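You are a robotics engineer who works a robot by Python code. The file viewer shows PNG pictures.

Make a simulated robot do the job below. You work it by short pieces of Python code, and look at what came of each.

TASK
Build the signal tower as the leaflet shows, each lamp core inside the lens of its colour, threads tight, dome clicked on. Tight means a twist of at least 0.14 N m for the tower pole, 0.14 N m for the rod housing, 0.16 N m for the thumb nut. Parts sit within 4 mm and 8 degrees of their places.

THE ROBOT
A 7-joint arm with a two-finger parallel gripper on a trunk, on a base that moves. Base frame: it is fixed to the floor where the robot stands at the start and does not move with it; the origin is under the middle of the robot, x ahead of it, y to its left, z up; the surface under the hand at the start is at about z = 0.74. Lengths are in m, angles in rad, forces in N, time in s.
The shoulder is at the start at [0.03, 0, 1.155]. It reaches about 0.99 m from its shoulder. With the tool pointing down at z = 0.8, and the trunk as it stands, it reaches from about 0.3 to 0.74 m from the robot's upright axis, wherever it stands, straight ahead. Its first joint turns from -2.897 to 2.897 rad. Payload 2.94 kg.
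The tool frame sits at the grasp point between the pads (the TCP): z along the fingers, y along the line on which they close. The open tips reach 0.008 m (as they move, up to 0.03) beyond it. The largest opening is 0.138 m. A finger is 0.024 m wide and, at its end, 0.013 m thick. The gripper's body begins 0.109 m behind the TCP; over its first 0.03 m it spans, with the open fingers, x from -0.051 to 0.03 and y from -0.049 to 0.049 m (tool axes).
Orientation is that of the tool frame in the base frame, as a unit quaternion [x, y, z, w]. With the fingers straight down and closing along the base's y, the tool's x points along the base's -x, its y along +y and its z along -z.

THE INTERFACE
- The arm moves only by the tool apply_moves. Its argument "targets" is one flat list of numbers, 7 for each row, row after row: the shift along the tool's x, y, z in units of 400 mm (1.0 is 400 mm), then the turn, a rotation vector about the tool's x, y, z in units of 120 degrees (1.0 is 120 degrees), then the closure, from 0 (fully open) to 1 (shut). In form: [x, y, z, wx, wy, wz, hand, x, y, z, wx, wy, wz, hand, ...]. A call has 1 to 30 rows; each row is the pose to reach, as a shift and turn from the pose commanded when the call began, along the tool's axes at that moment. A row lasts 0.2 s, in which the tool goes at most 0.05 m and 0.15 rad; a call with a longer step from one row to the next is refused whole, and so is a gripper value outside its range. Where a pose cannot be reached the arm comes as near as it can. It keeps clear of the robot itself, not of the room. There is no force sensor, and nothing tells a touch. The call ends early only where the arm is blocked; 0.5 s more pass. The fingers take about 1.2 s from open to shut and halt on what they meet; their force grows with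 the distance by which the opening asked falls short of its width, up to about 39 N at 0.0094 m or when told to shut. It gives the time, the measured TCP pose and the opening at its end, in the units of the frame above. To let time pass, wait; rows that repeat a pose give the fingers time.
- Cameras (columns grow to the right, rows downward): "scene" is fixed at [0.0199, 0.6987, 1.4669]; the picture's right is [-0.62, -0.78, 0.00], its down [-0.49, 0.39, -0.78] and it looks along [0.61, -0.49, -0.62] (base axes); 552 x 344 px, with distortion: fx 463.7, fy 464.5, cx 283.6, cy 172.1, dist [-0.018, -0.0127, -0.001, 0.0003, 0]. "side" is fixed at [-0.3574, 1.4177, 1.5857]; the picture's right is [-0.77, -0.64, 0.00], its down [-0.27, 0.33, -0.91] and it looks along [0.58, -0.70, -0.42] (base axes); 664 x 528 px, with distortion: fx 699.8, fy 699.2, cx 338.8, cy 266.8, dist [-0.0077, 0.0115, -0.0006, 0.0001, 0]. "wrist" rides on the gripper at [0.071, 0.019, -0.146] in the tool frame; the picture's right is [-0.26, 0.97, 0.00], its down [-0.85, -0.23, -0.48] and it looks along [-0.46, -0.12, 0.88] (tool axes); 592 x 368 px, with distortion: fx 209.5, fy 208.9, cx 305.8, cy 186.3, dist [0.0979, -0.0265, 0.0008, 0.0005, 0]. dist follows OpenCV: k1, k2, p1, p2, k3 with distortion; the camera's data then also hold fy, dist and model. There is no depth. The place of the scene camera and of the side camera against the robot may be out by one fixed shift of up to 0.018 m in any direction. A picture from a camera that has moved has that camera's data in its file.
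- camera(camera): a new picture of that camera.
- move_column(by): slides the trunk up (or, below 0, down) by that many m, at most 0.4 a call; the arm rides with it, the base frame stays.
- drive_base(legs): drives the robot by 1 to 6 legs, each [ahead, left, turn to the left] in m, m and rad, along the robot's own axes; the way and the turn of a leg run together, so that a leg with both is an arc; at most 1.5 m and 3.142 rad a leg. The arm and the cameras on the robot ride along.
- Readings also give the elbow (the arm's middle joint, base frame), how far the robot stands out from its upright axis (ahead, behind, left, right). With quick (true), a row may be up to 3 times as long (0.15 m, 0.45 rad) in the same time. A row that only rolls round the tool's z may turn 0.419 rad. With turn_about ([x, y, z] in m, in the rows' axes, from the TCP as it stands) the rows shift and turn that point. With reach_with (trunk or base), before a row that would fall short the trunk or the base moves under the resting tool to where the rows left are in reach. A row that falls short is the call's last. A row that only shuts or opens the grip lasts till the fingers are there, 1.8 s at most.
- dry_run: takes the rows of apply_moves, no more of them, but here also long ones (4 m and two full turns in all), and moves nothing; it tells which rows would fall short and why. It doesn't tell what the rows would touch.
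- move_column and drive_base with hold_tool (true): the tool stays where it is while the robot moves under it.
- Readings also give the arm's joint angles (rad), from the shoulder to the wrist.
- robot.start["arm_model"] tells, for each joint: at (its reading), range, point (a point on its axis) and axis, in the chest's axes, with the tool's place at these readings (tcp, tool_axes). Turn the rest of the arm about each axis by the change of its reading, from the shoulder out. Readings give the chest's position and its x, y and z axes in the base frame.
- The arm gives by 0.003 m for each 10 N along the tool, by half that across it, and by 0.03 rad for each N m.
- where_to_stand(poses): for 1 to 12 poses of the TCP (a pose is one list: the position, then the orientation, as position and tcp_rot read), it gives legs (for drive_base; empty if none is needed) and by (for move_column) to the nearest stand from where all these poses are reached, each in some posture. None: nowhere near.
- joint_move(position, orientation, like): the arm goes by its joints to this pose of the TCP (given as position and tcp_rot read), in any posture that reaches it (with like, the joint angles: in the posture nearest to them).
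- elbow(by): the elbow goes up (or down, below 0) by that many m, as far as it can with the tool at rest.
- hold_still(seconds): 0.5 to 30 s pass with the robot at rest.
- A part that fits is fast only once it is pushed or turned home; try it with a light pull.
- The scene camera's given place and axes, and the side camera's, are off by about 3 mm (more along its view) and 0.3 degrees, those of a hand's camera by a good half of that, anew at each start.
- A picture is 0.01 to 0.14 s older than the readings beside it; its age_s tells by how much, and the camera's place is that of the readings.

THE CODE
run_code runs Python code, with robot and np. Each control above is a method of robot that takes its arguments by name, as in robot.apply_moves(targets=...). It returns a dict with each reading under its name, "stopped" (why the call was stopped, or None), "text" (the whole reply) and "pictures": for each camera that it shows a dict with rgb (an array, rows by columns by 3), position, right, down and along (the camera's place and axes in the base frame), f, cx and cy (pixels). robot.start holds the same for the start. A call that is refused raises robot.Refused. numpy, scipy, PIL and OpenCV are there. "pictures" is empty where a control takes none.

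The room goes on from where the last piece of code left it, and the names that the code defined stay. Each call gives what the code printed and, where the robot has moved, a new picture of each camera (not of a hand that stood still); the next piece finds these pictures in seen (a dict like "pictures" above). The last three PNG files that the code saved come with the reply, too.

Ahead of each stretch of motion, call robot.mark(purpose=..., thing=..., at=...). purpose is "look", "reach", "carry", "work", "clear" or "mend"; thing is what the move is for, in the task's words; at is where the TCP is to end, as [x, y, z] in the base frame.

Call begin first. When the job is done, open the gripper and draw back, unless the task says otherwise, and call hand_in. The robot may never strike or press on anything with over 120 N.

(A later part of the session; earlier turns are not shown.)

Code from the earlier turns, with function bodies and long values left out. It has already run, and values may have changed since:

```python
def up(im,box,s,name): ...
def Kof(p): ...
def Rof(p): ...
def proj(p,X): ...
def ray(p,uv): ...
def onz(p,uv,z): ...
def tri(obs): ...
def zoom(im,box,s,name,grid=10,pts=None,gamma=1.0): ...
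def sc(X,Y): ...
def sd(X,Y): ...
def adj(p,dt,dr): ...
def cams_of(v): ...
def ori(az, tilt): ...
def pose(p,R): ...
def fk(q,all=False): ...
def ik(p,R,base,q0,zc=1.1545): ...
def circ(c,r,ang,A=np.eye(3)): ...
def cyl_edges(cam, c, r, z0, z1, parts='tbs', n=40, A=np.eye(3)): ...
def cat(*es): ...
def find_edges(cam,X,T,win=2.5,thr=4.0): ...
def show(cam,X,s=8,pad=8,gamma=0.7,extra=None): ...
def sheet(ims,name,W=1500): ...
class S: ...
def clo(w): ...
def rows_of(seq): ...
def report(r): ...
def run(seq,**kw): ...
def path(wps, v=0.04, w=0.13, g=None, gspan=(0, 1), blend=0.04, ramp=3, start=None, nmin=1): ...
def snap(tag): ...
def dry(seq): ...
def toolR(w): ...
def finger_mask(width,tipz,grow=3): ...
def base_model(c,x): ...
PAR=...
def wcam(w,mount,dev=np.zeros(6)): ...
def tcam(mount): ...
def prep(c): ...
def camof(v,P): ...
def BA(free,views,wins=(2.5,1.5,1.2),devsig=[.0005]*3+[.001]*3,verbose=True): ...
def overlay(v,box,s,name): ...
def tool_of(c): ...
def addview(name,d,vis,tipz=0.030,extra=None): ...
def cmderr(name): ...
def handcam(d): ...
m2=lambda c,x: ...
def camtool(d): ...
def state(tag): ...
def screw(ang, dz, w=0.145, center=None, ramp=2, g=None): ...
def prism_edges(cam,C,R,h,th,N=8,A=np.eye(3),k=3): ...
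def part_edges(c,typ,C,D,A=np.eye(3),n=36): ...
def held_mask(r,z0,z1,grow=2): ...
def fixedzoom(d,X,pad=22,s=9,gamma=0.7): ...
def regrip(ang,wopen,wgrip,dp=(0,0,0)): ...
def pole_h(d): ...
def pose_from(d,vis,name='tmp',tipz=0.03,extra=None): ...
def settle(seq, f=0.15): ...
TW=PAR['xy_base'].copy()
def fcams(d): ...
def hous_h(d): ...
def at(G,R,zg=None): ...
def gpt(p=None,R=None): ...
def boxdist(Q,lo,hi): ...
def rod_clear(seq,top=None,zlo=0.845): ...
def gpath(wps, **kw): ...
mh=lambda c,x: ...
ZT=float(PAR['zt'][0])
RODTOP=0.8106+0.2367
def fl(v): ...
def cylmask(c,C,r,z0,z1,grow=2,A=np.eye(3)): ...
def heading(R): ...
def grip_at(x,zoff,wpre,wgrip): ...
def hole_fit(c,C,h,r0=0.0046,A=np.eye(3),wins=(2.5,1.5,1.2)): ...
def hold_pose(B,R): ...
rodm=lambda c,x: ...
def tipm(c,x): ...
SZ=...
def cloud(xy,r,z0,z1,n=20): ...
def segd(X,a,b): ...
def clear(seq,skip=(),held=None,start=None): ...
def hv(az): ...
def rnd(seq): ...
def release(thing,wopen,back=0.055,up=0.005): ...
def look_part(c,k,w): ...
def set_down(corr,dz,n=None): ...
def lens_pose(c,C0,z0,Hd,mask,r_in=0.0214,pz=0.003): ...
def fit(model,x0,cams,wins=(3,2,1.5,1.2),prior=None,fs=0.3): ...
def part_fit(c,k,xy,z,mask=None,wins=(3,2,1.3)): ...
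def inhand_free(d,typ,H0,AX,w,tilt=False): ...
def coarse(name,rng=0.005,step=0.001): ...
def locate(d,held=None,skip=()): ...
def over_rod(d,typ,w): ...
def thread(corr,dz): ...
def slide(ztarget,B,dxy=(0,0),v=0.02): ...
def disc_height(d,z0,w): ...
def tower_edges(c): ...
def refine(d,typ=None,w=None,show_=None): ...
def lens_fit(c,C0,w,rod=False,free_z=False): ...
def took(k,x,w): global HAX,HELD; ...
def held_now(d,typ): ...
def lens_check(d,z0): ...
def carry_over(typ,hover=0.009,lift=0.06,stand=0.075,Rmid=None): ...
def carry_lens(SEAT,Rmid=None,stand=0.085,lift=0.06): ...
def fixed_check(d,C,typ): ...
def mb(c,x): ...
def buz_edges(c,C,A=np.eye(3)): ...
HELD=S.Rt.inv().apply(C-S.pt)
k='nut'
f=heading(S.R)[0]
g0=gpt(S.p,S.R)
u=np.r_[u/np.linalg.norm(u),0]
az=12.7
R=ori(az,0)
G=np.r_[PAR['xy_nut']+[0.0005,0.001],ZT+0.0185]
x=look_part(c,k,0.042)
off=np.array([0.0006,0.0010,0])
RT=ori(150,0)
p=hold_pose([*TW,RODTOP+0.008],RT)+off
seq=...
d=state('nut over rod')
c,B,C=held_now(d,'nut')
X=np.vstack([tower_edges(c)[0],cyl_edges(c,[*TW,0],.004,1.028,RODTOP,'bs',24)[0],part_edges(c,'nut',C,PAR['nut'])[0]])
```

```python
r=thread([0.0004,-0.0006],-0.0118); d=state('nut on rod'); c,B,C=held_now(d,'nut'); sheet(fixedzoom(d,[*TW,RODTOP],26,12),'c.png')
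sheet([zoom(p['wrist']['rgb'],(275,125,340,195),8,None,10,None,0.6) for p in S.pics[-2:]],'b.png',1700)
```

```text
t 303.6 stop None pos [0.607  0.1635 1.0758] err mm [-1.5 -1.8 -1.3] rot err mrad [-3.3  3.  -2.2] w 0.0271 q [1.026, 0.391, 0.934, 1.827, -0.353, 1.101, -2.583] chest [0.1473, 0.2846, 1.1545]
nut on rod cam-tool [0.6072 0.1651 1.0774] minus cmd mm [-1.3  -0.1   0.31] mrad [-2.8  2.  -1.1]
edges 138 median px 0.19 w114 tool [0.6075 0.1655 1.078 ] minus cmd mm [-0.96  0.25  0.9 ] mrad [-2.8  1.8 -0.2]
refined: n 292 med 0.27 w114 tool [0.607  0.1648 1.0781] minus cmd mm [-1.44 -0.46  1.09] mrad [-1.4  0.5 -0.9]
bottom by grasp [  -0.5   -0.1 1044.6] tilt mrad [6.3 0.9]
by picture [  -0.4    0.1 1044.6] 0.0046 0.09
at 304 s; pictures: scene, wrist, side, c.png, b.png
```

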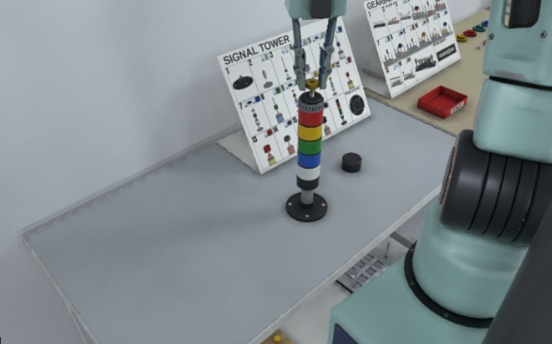

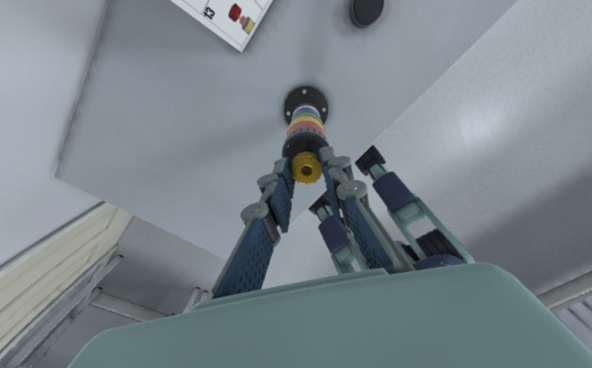

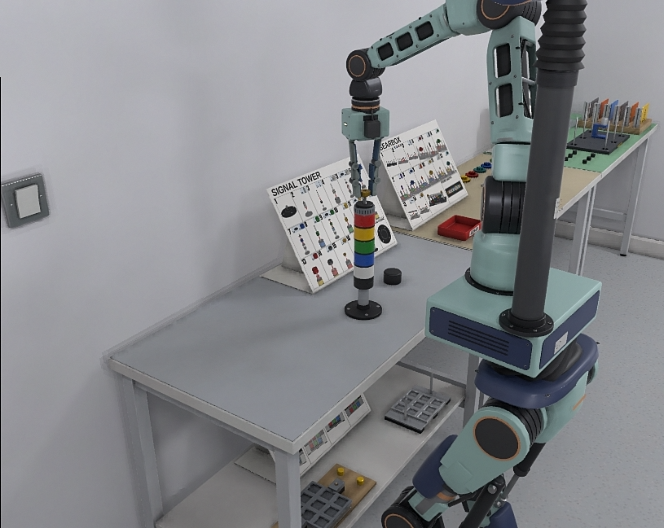

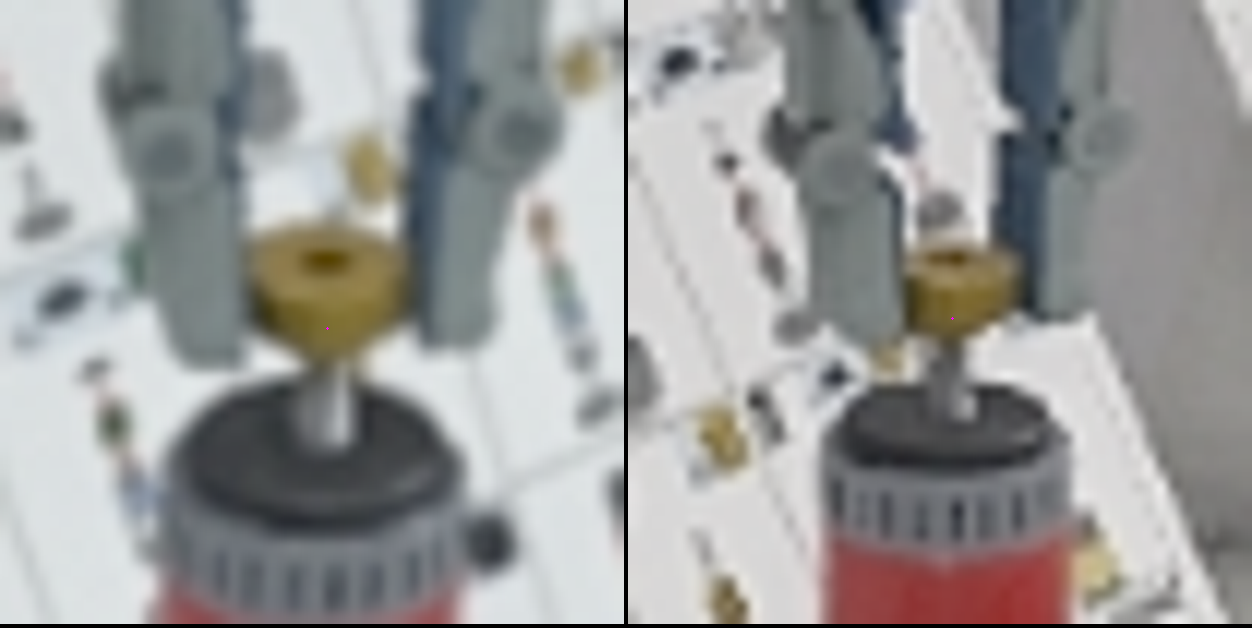

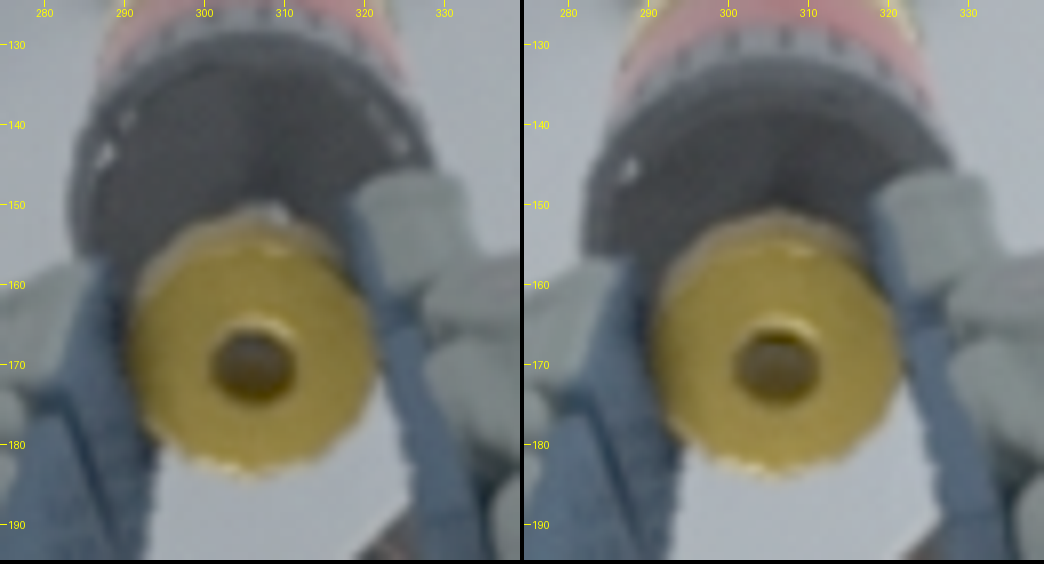

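```python
robot.mark(purpose='work',thing='thumb nut',at=fl(hold_pose([*TW,1.028],S.R)))
def nut_z(d,z0):
    out=[]
    for kk in fcams(d):
        kk=dict(kk); im=kk['rgb'].astype(float); yel=np.clip((im[...,0]-im[...,2])-20,0,60)
        uv=proj(kk,[[*TW,z0+0.008]])[0]; yy,xx=np.mgrid[:im.shape[0],:im.shape[1]]; w=yel*(np.abs(xx-uv[0])<7)*(np.abs(yy-uv[1])<8)
        cy=(w*yy).sum()/w.sum(); zs=np.linspace(1.02,1.07,51); v=proj(kk,np.c_[np.tile(TW,(51,1)),zs])[:,1]; out.append(round(float(np.interp(cy,v[::-1],zs[::-1])-0.008),4))
    return out
print('before',nut_z(d,1.0446),nut_z(S.pics[-2],1.056))
cen=S.p+S.R.apply(HELD)
r=run(screw(np.radians(60),0.004,center=cen)); d=state('nut 60'); c,B,C=held_now(d,'nut'); print(nut_z(d,B[2])); sheet(fixedzoom(d,[*TW,RODTOP],26,12),'c.png')
sheet([zoom(p['wrist']['rgb'],(275,125,340,195),8,None,10,None,0.6) for p in S.pics[-2:]],'b.png',1700)
```

```text
before [1.0462, 1.0445] [1.0587, 1.0554]
t 305.8 stop None pos [0.6069 0.1628 1.0722] err mm [-1.1 -1.9 -0.9] rot err mrad [4.2 1.4 2.8] w 0.0271 q [0.857, 0.332, 0.702, 1.838, -0.239, 1.061, -1.639] chest [0.1474, 0.2846, 1.1545]
nut 60 cam-tool [0.6068 0.1651 1.0718] minus cmd mm [-1.29  0.42 -1.22] mrad [0.7 0.8 0.5]
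edges 100 median px 0.11 w115 tool [0.6061 0.1648 1.0716] minus cmd mm [-1.99  0.12 -1.44] mrad [0.4 1.3 0.9]
refined: n 256 med 0.17 w115 tool [0.6065 0.1645 1.0727] minus cmd mm [-1.53 -0.23 -0.32] mrad [0.8 2.9 1. ]
bottom by grasp [  -0.6    0.2 1039.2] tilt mrad [ 5.3 -6. ]
by picture [  -0.7    0.  1039.2] 0.0044 0.1
[1.0372, 1.037]
at 306 s; pictures: scene, wrist, side, c.png, b.png
```

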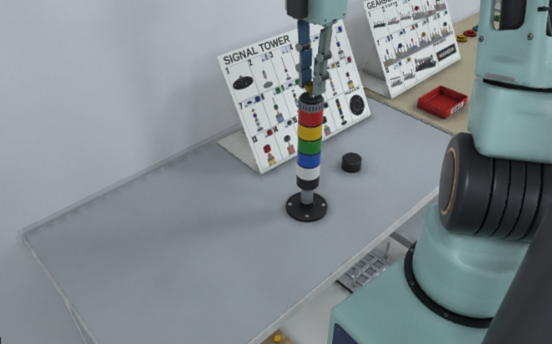

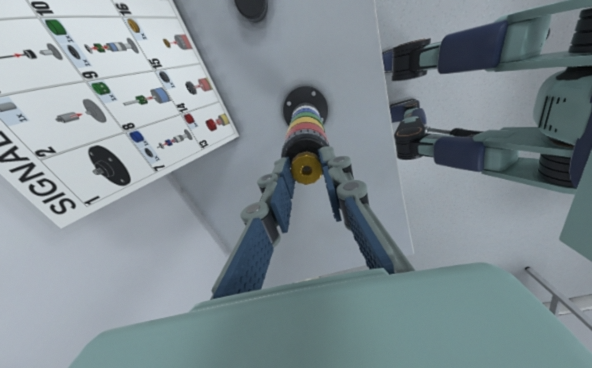

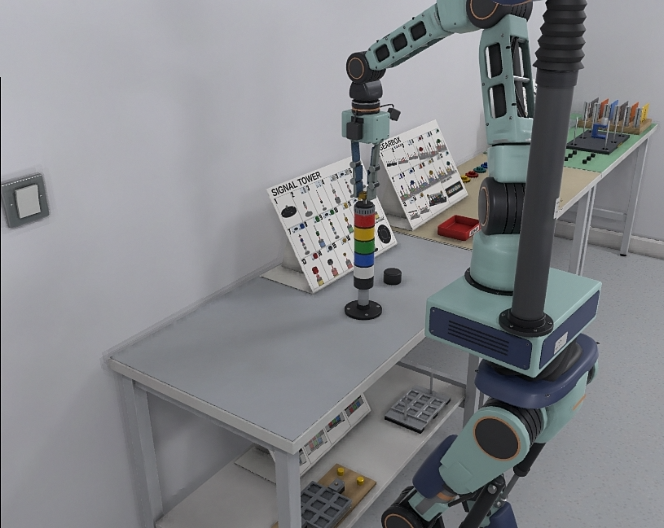

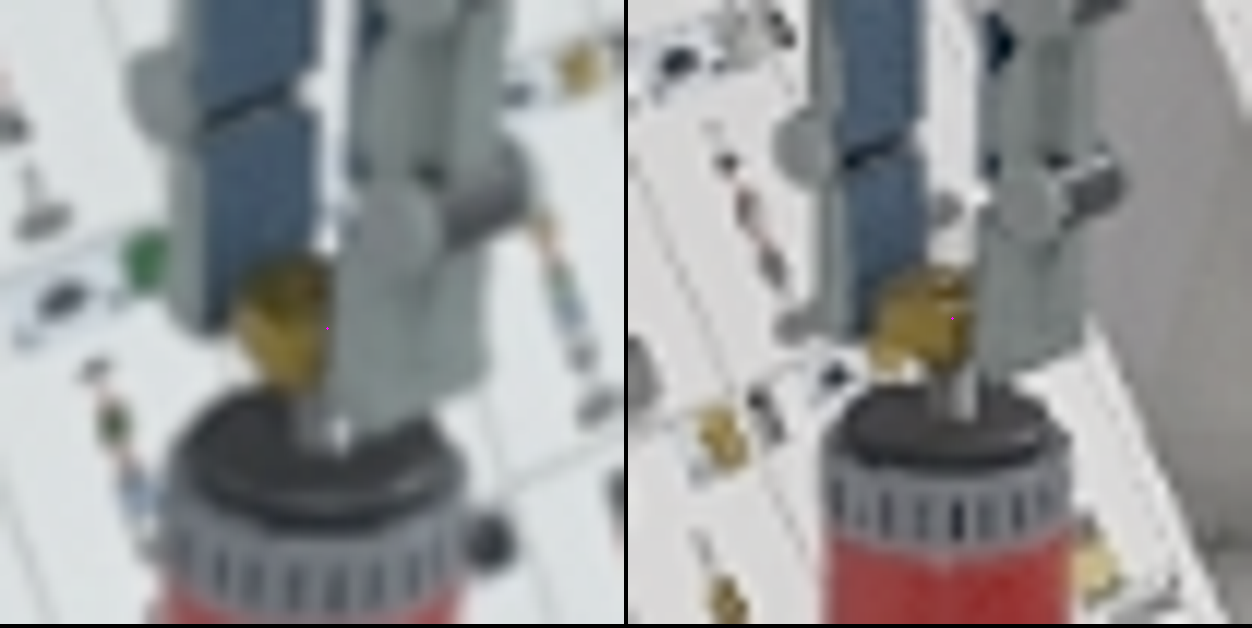

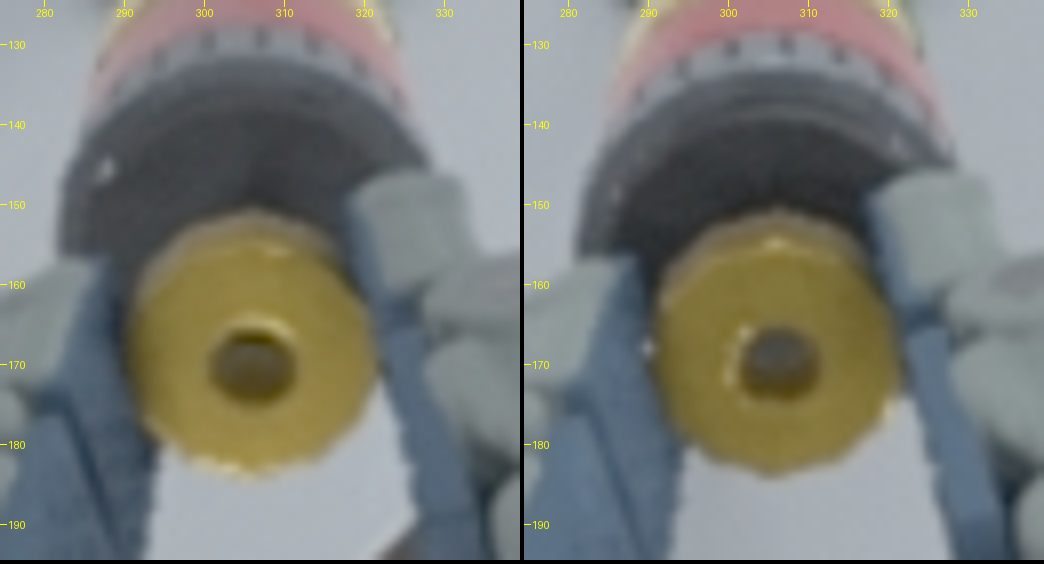

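```python
cen=S.p+S.R.apply(HELD)+[0.0003,0,0]
r=run(screw(np.radians(60),0.0045,center=cen)); d=state('nut 120'); c,B,C=held_now(d,'nut'); sheet(fixedzoom(d,[*TW,RODTOP-0.008],26,12),'c.png')
sheet([zoom(p['wrist']['rgb'],(275,125,340,195),8,None,10,None,0.6) for p in S.pics[-2:]],'b.png',1700)
```

```text
t 307.8 stop None pos [0.6075 0.1641 1.0682] err mm [ 0.  -0.9 -0.4] rot err mrad [-3.9 -1.   6.6] w 0.0271 q [0.714, 0.302, 0.527, 1.847, -0.178, 1.038, -0.648] chest [0.1473, 0.2846, 1.1545]
nut 120 cam-tool [0.6069 0.1655 1.0687] minus cmd mm [-0.58  0.51  0.14] mrad [-5.4 -0.   4.5]
edges 154 median px 0.1 w116 tool [0.6066 0.1656 1.0696] minus cmd mm [-0.84  0.61  1.02] mrad [-6.2 -0.   8. ]
refined: n 311 med 0.16 w116 tool [0.6071 0.1642 1.0702] minus cmd mm [-0.41 -0.79  1.69] mrad [-2.4  1.9  8.7]
bottom by grasp [   0.7   -0.2 1036.7] tilt mrad [-1.4 -2.4]
by picture [   0.4   -0.4 1036.7] 0.0044 0.11
at 308 s; pictures: scene, wrist, side, c.png, b.png
```

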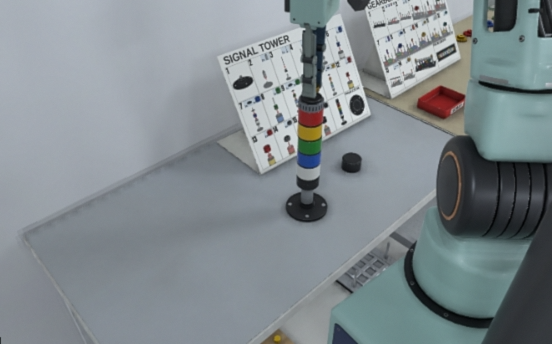

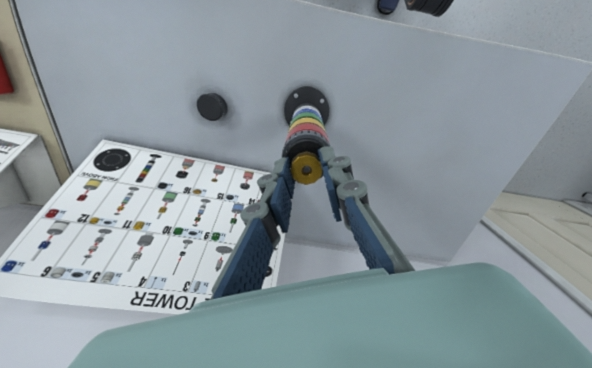

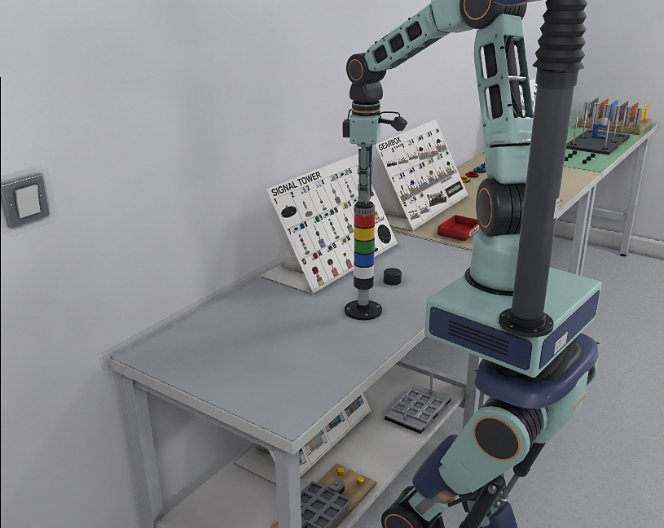

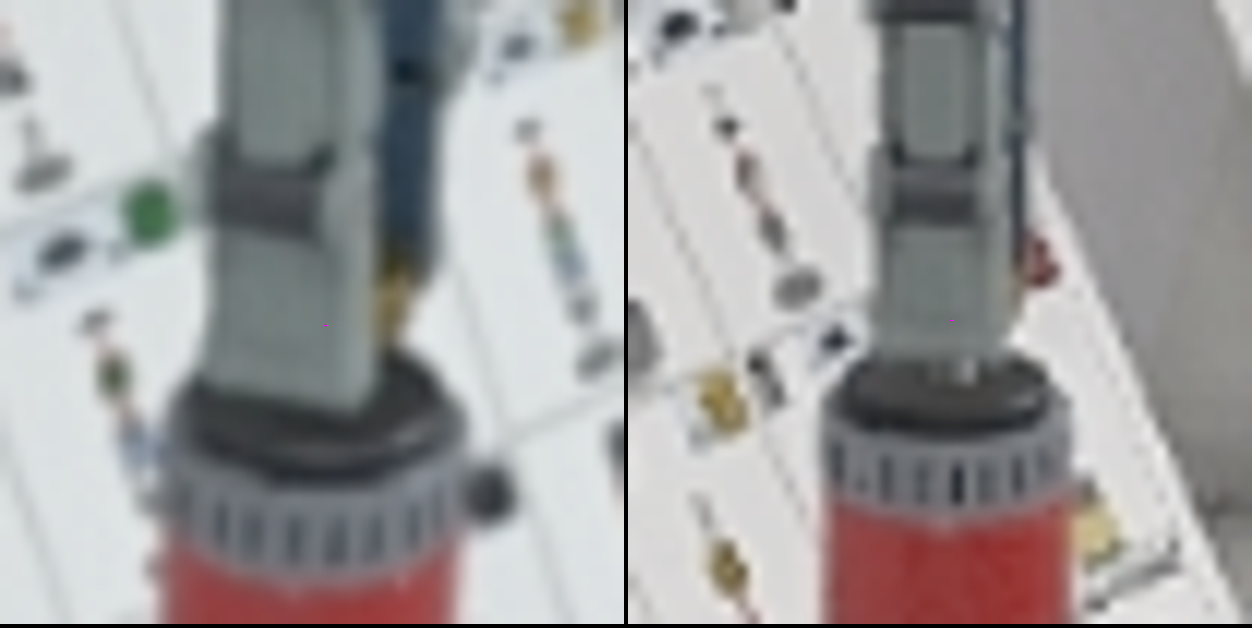

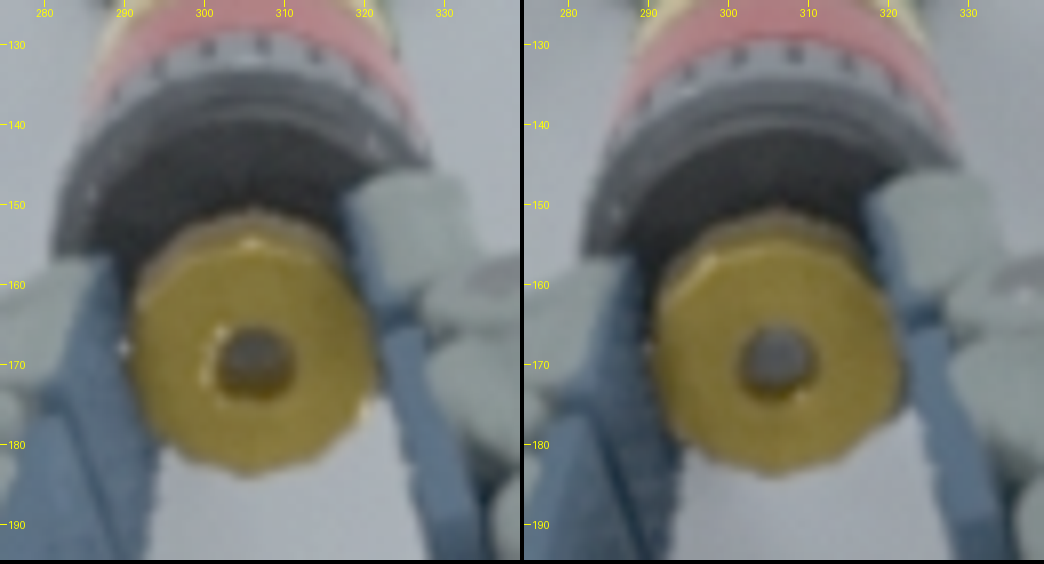

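```python
cen=S.p+S.R.apply(HELD)
r=run(screw(np.radians(80),0.004,center=cen)); d=state('nut 200'); c,B,C=held_now(d,'nut'); print(nut_z(d,B[2])); sheet(fixedzoom(d,[*TW,RODTOP-0.008],26,12),'c.png')
sheet([zoom(p['wrist']['rgb'],(275,125,340,195),8,None,10,None,0.6) for p in S.pics[-2:]],'b.png',1700)
```

```text
t 310.4 stop None pos [0.6061 0.163  1.066 ] err mm [-1.2 -2.9  1.4] rot err mrad [-1.8  0.8 -5.4] w 0.0271 q [0.503, 0.279, 0.271, 1.852, -0.086, 1.023, 0.677] chest [0.1469, 0.2847, 1.1545]
nut 200 cam-tool [0.6061 0.166  1.0669] minus cmd mm [-1.14  0.11  2.3 ] mrad [ 2.   0.2 -4.5]
edges 110 median px 0.11 w117 tool [0.6067 0.165  1.0663] minus cmd mm [-0.54 -0.91  1.77] mrad [ 1.2 -0.  -2.7]
refined: n 271 med 0.24 w117 tool [0.6063 0.1639 1.0674] minus cmd mm [-0.98 -1.98  2.8 ] mrad [ 4.8 -0.6 -2.4]
bottom by grasp [   0.2   -1.2 1033.8] tilt mrad [-5.9 -2.3]
by picture [   1.    -1.4 1033.8] 0.0037 0.21
[1.0343, 1.0334]
at 310 s; pictures: scene, wrist, side, c.png, b.png
```

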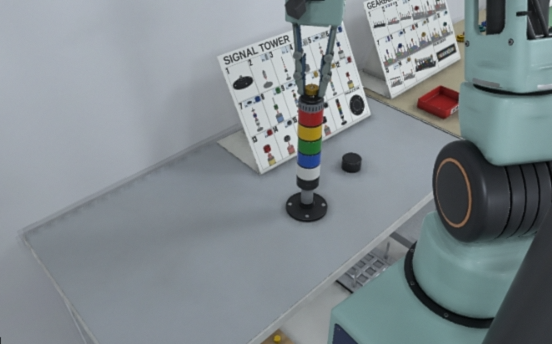

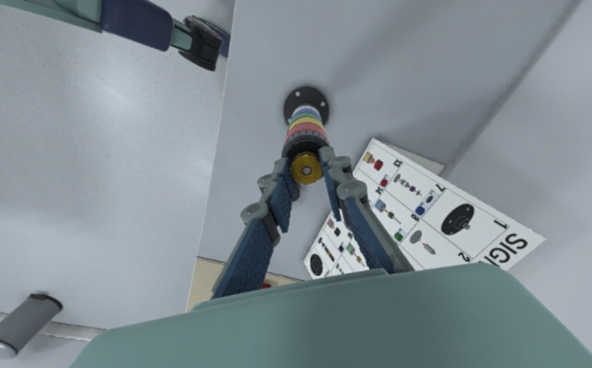

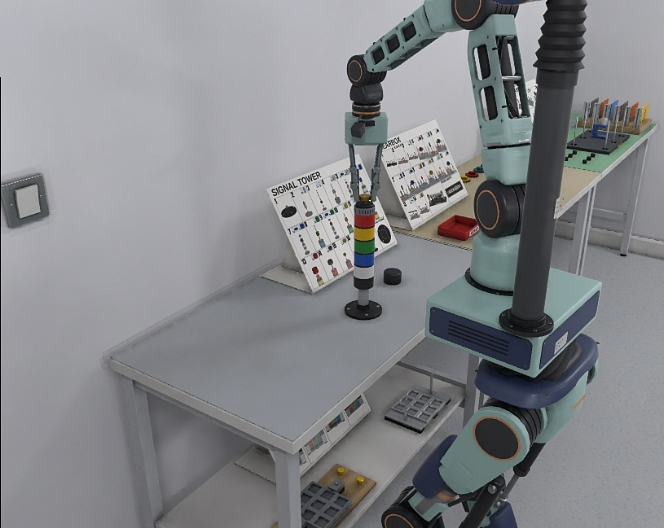

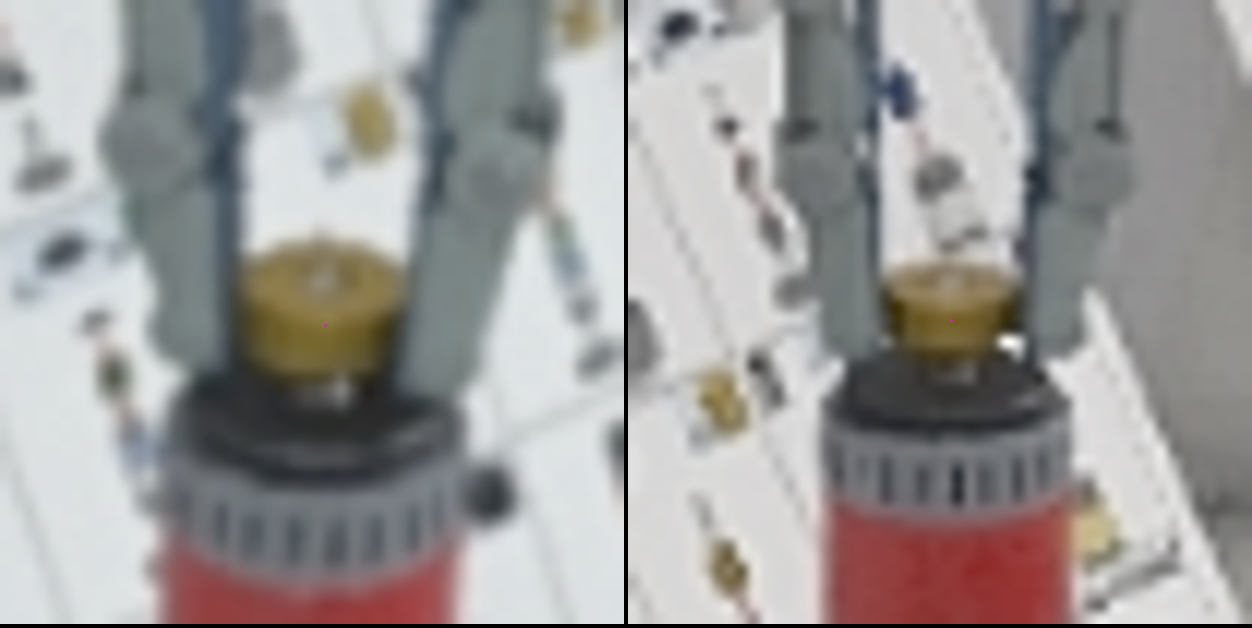

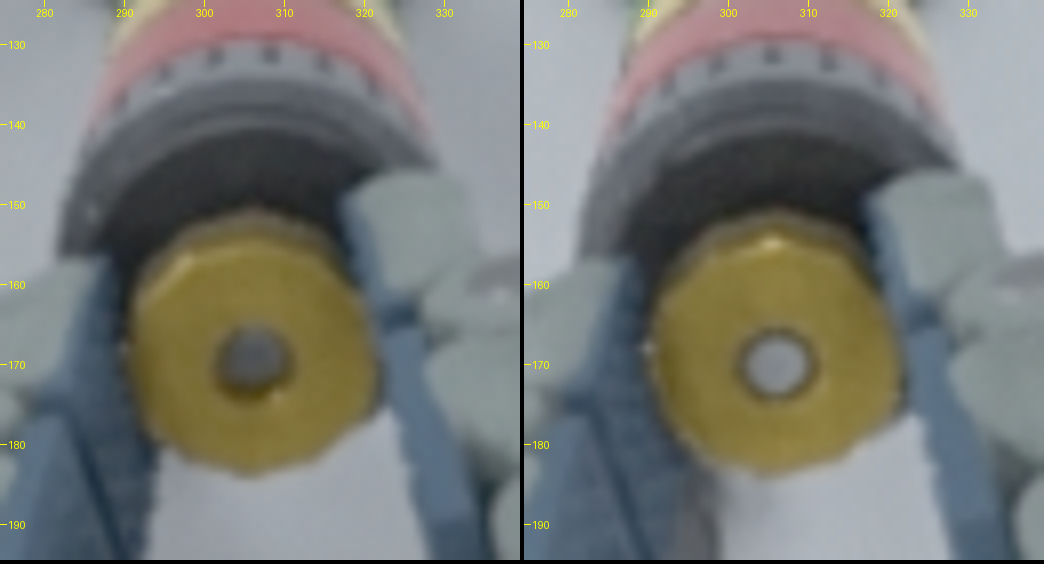

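```python
r=run(screw(np.radians(130),0,w=0.33)); d=state('nut 330'); c,B,C=held_now(d,'nut'); sheet(fixedzoom(d,[*TW,RODTOP-0.008],26,12),'c.png')
sheet([zoom(p['wrist']['rgb'],(275,125,340,195),8,None,10,None,0.6) for p in S.pics[-2:]],'b.png',1700); print(S.p,np.round(S.pt-np.r_[TW,0],4))
```

```text
t 312.3 stop None pos [0.6068 0.1627 1.0659] err mm [-0.5 -3.2  1.3] rot err mrad [-2. -4. -2.] w 0.0271 q [0.213, 0.271, -0.066, 1.854, 0.019, 1.014, 2.855] chest [0.1471, 0.2846, 1.155]
nut 330 cam-tool [0.6066 0.1654 1.0664] minus cmd mm [-0.66 -0.49  1.87] mrad [-2.3 -3.3 -2.5]
edges 154 median px 0.18 w118 tool [0.6069 0.1653 1.0668] minus cmd mm [-0.43 -0.63  2.26] mrad [-2.  -2.9  5.5]
refined: n 307 med 0.19 w118 tool [0.6062 0.1646 1.0672] minus cmd mm [-1.05 -1.3   2.65] mrad [-0.3 -5.   7.4]
bottom by grasp [  -1.    -0.6 1033.6] tilt mrad [0.3 2.8]
by picture [  -1.6   -1.4 1033.6] 0.0035 0.22
[0.6073 0.1659 1.0646] [-0.0005 -0.0003  1.0672]
at 312 s; pictures: scene, wrist, side, c.png, b.png
```

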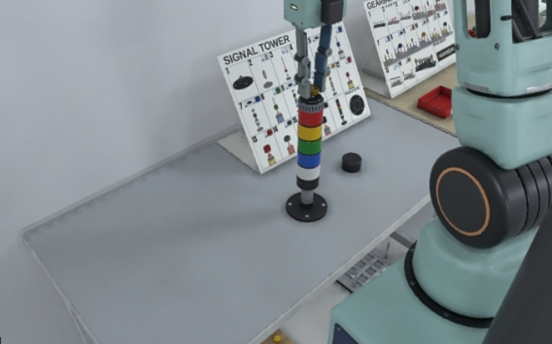

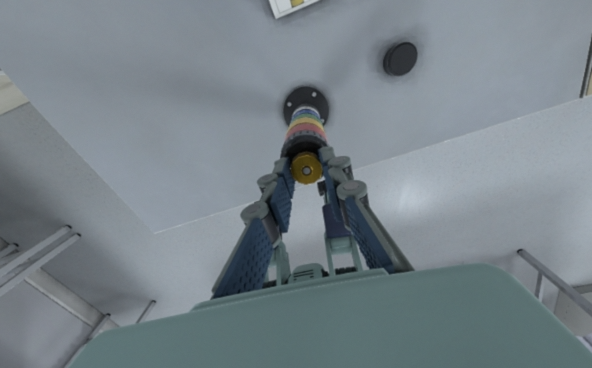

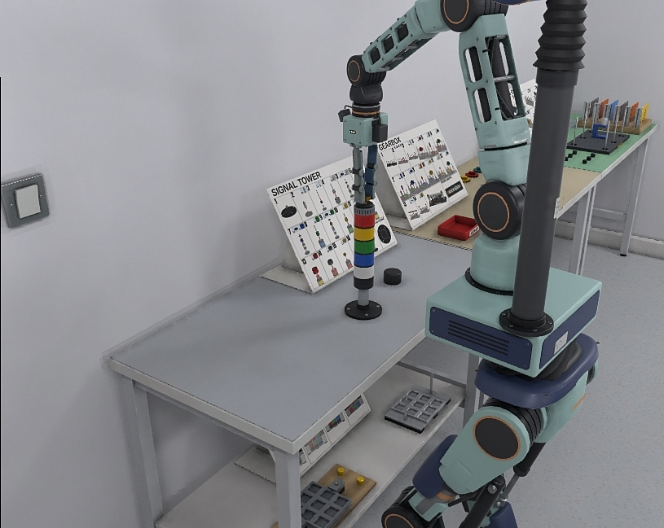

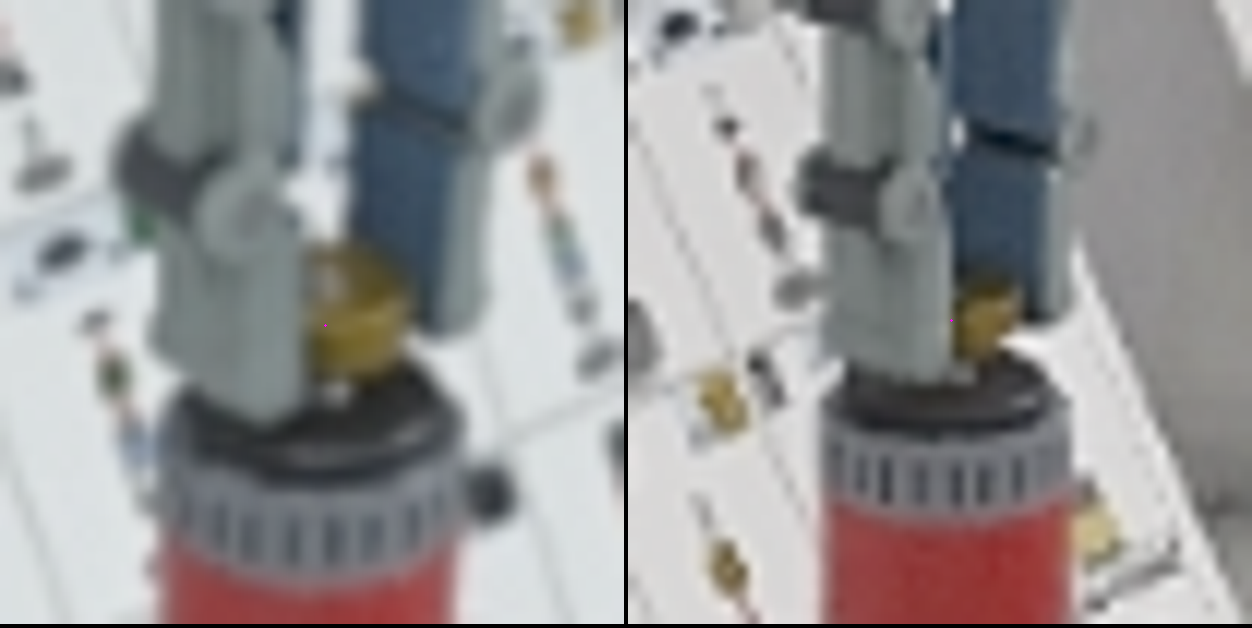

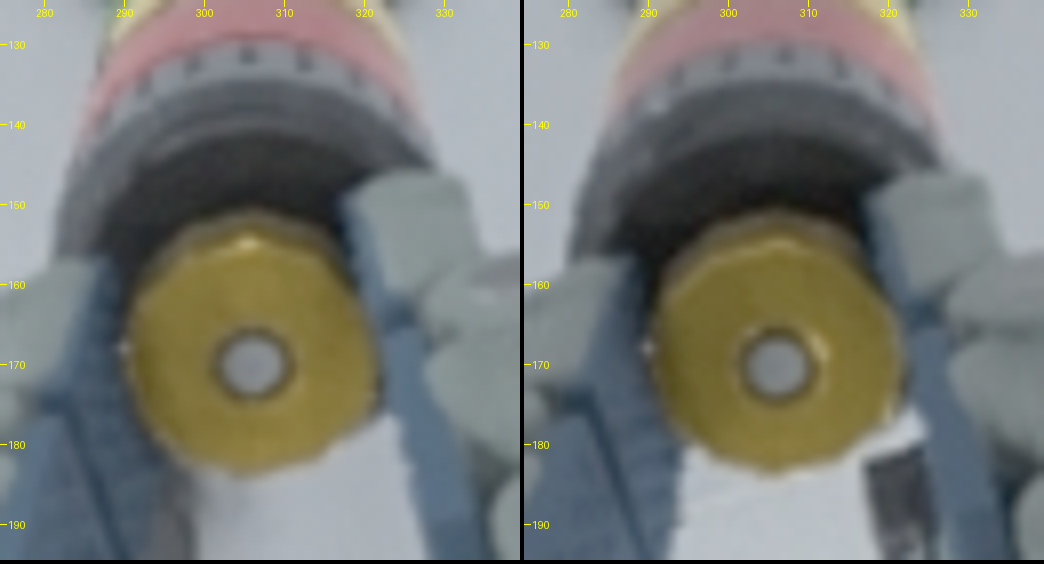

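```python
r=run(regrip(np.radians(330),0.040,0.0205)); d=state('nut regrip 1'); pre=d
s1=screw(np.radians(25),0.0016,w=0.147,ramp=1)
p0,R0=S.p,S.R; S.p,S.R=s1[-1][0],s1[-1][1]; s2=screw(np.radians(305),0,w=0.33); S.p,S.R=p0,R0
r=run(s1+s2); d=state('nut stroke 2'); sheet(fixedzoom(pre,[*TW,RODTOP-0.008],26,12)+fixedzoom(d,[*TW,RODTOP-0.008],26,12),'c.png',1300)
sheet([zoom(p['wrist']['rgb'],(275,125,340,195),8,None,10,None,0.6) for p in S.pics[-3:]],'b.png',1700)
```

```text
t 317.0 stop None pos [0.6063 0.1636 1.0646] err mm [-1.  -2.3  0. ] rot err mrad [-1.4  2.4  6. ] w 0.0271 q [1.026, 0.407, 0.935, 1.854, -0.375, 1.068, -2.569] chest [0.1472, 0.2846, 1.155]
nut regrip 1 cam-tool [0.6067 0.1659 1.0647] minus cmd mm [-0.6  -0.01  0.13] mrad [-3.1  0.8  4.1]
t 321.6 stop None pos [0.6042 0.163  1.0626] err mm [-3.1 -2.9 -0.4] rot err mrad [-4.  0.  2.] w 0.0271 q [0.208, 0.274, -0.073, 1.855, 0.021, 1.012, 2.848] chest [0.147, 0.2845, 1.1542]
nut stroke 2 cam-tool [0.6049 0.1645 1.0637] minus cmd mm [-2.36 -1.39  0.75] mrad [-3.5 -0.4  2.1]
at 322 s; pictures: scene, wrist, side, c.png, b.png
```

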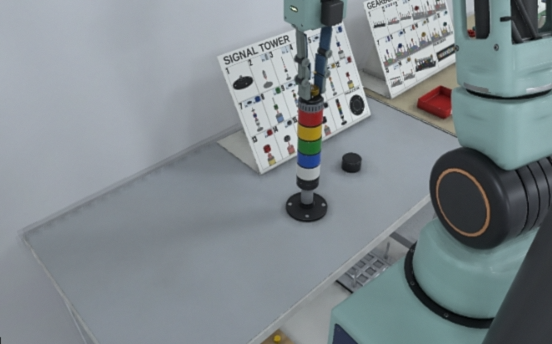

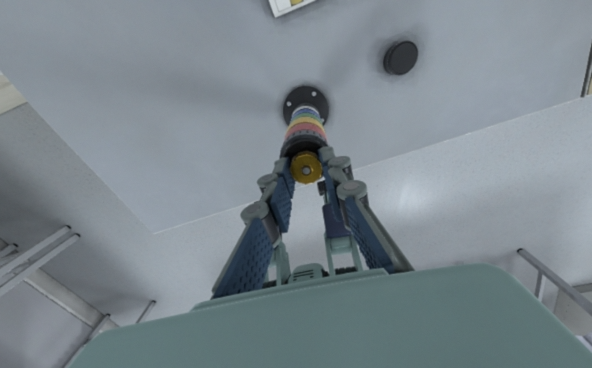

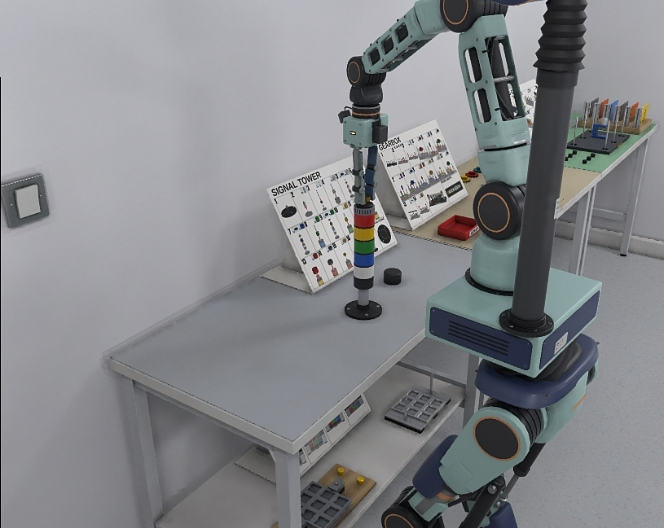

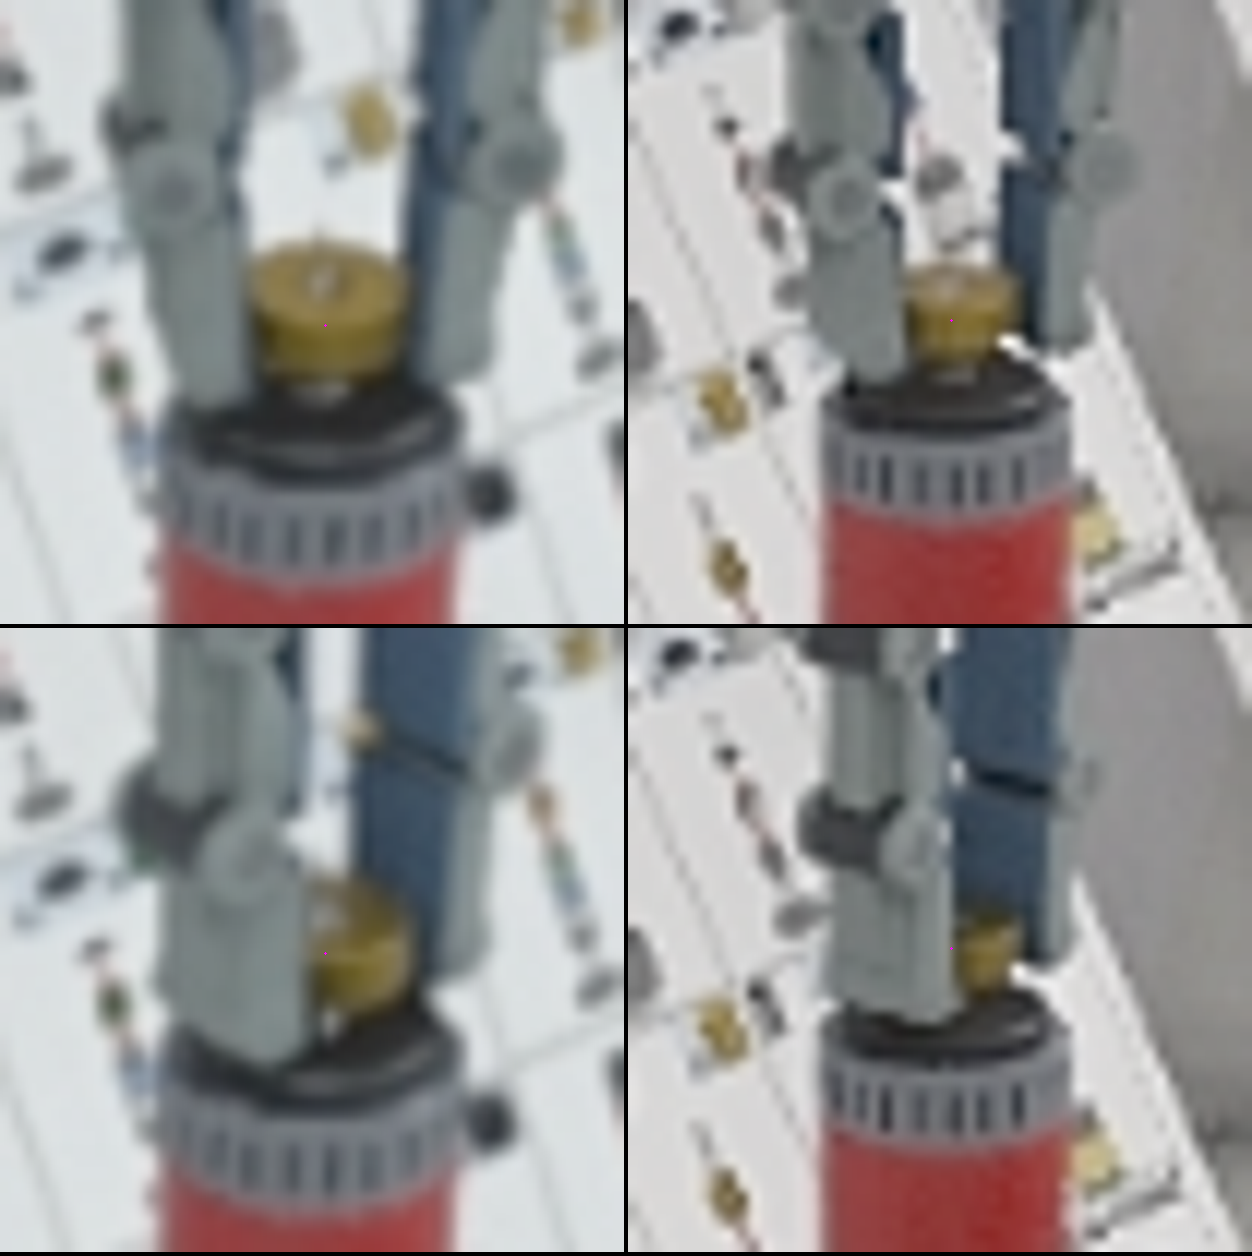

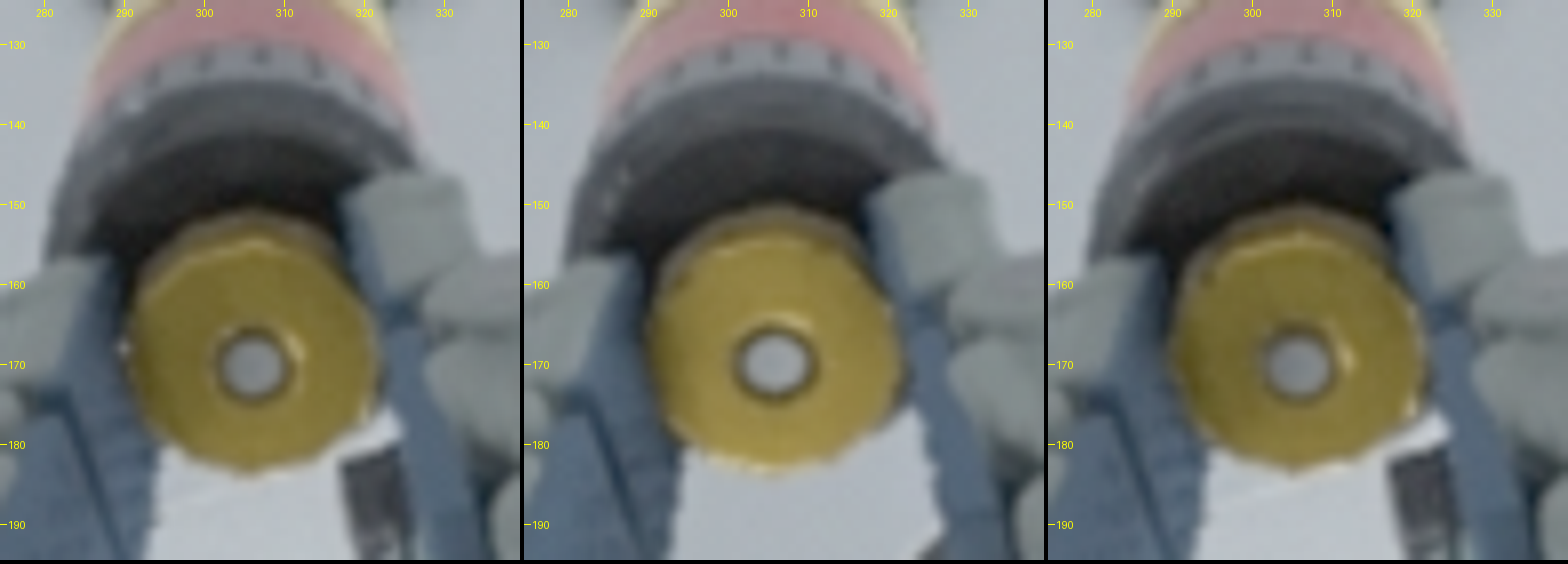

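```python
def stroke(deg,dz,first=25):
    s1=screw(np.radians(first),dz,w=0.147,ramp=1)
    p0,R0=S.p,S.R; S.p,S.R=s1[-1][0],s1[-1][1]; s2=screw(np.radians(deg-first),0,w=0.33); S.p,S.R=p0,R0
    return s1+s2
r=run(regrip(np.radians(330),0.040,0.0225)); pre=state('nut regrip 2'); print(nut_z(pre,1.032),nut_z([q for q in S.pics if q['tag']=='nut regrip 1'][0],1.033))
r=run(stroke(330,0.0012)); d=state('nut stroke 3'); sheet(fixedzoom(pre,[*TW,RODTOP-0.008],26,12)+fixedzoom(d,[*TW,RODTOP-0.008],26,12),'c.png',1300)
sheet([zoom(p['wrist']['rgb'],(275,125,340,195),8,None,10,None,0.6) for p in S.pics[-3:]],'b.png',1700)
```

```text
t 326.3 stop None pos [0.6058 0.1647 1.0626] err mm [-1.5 -1.2 -0.4] rot err mrad [-1.9  0.5 -2.2] w 0.0271 q [1.018, 0.405, 0.925, 1.855, -0.37, 1.066, -2.566] chest [0.1472, 0.2845, 1.1542]
nut regrip 2 cam-tool [0.606  0.1662 1.0615] minus cmd mm [-1.32  0.23 -1.44] mrad [-3.3  3.5 -3. ]
[1.0328, 1.0311] [1.0342, 1.0326]
t 330.9 stop None pos [0.6044 0.164  1.0619] err mm [-2.9 -1.9  0.1] rot err mrad [-4.  4.  0.] w 0.0271 q [0.225, 0.278, -0.052, 1.857, 0.012, 1.009, 2.855] chest [0.1471, 0.2845, 1.1549]
nut stroke 3 cam-tool [0.6051 0.1647 1.0624] minus cmd mm [-2.14 -1.28  0.68] mrad [-2.5  2.5 -0.2]
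at 331 s; pictures: scene, wrist, side, c.png, b.png
```

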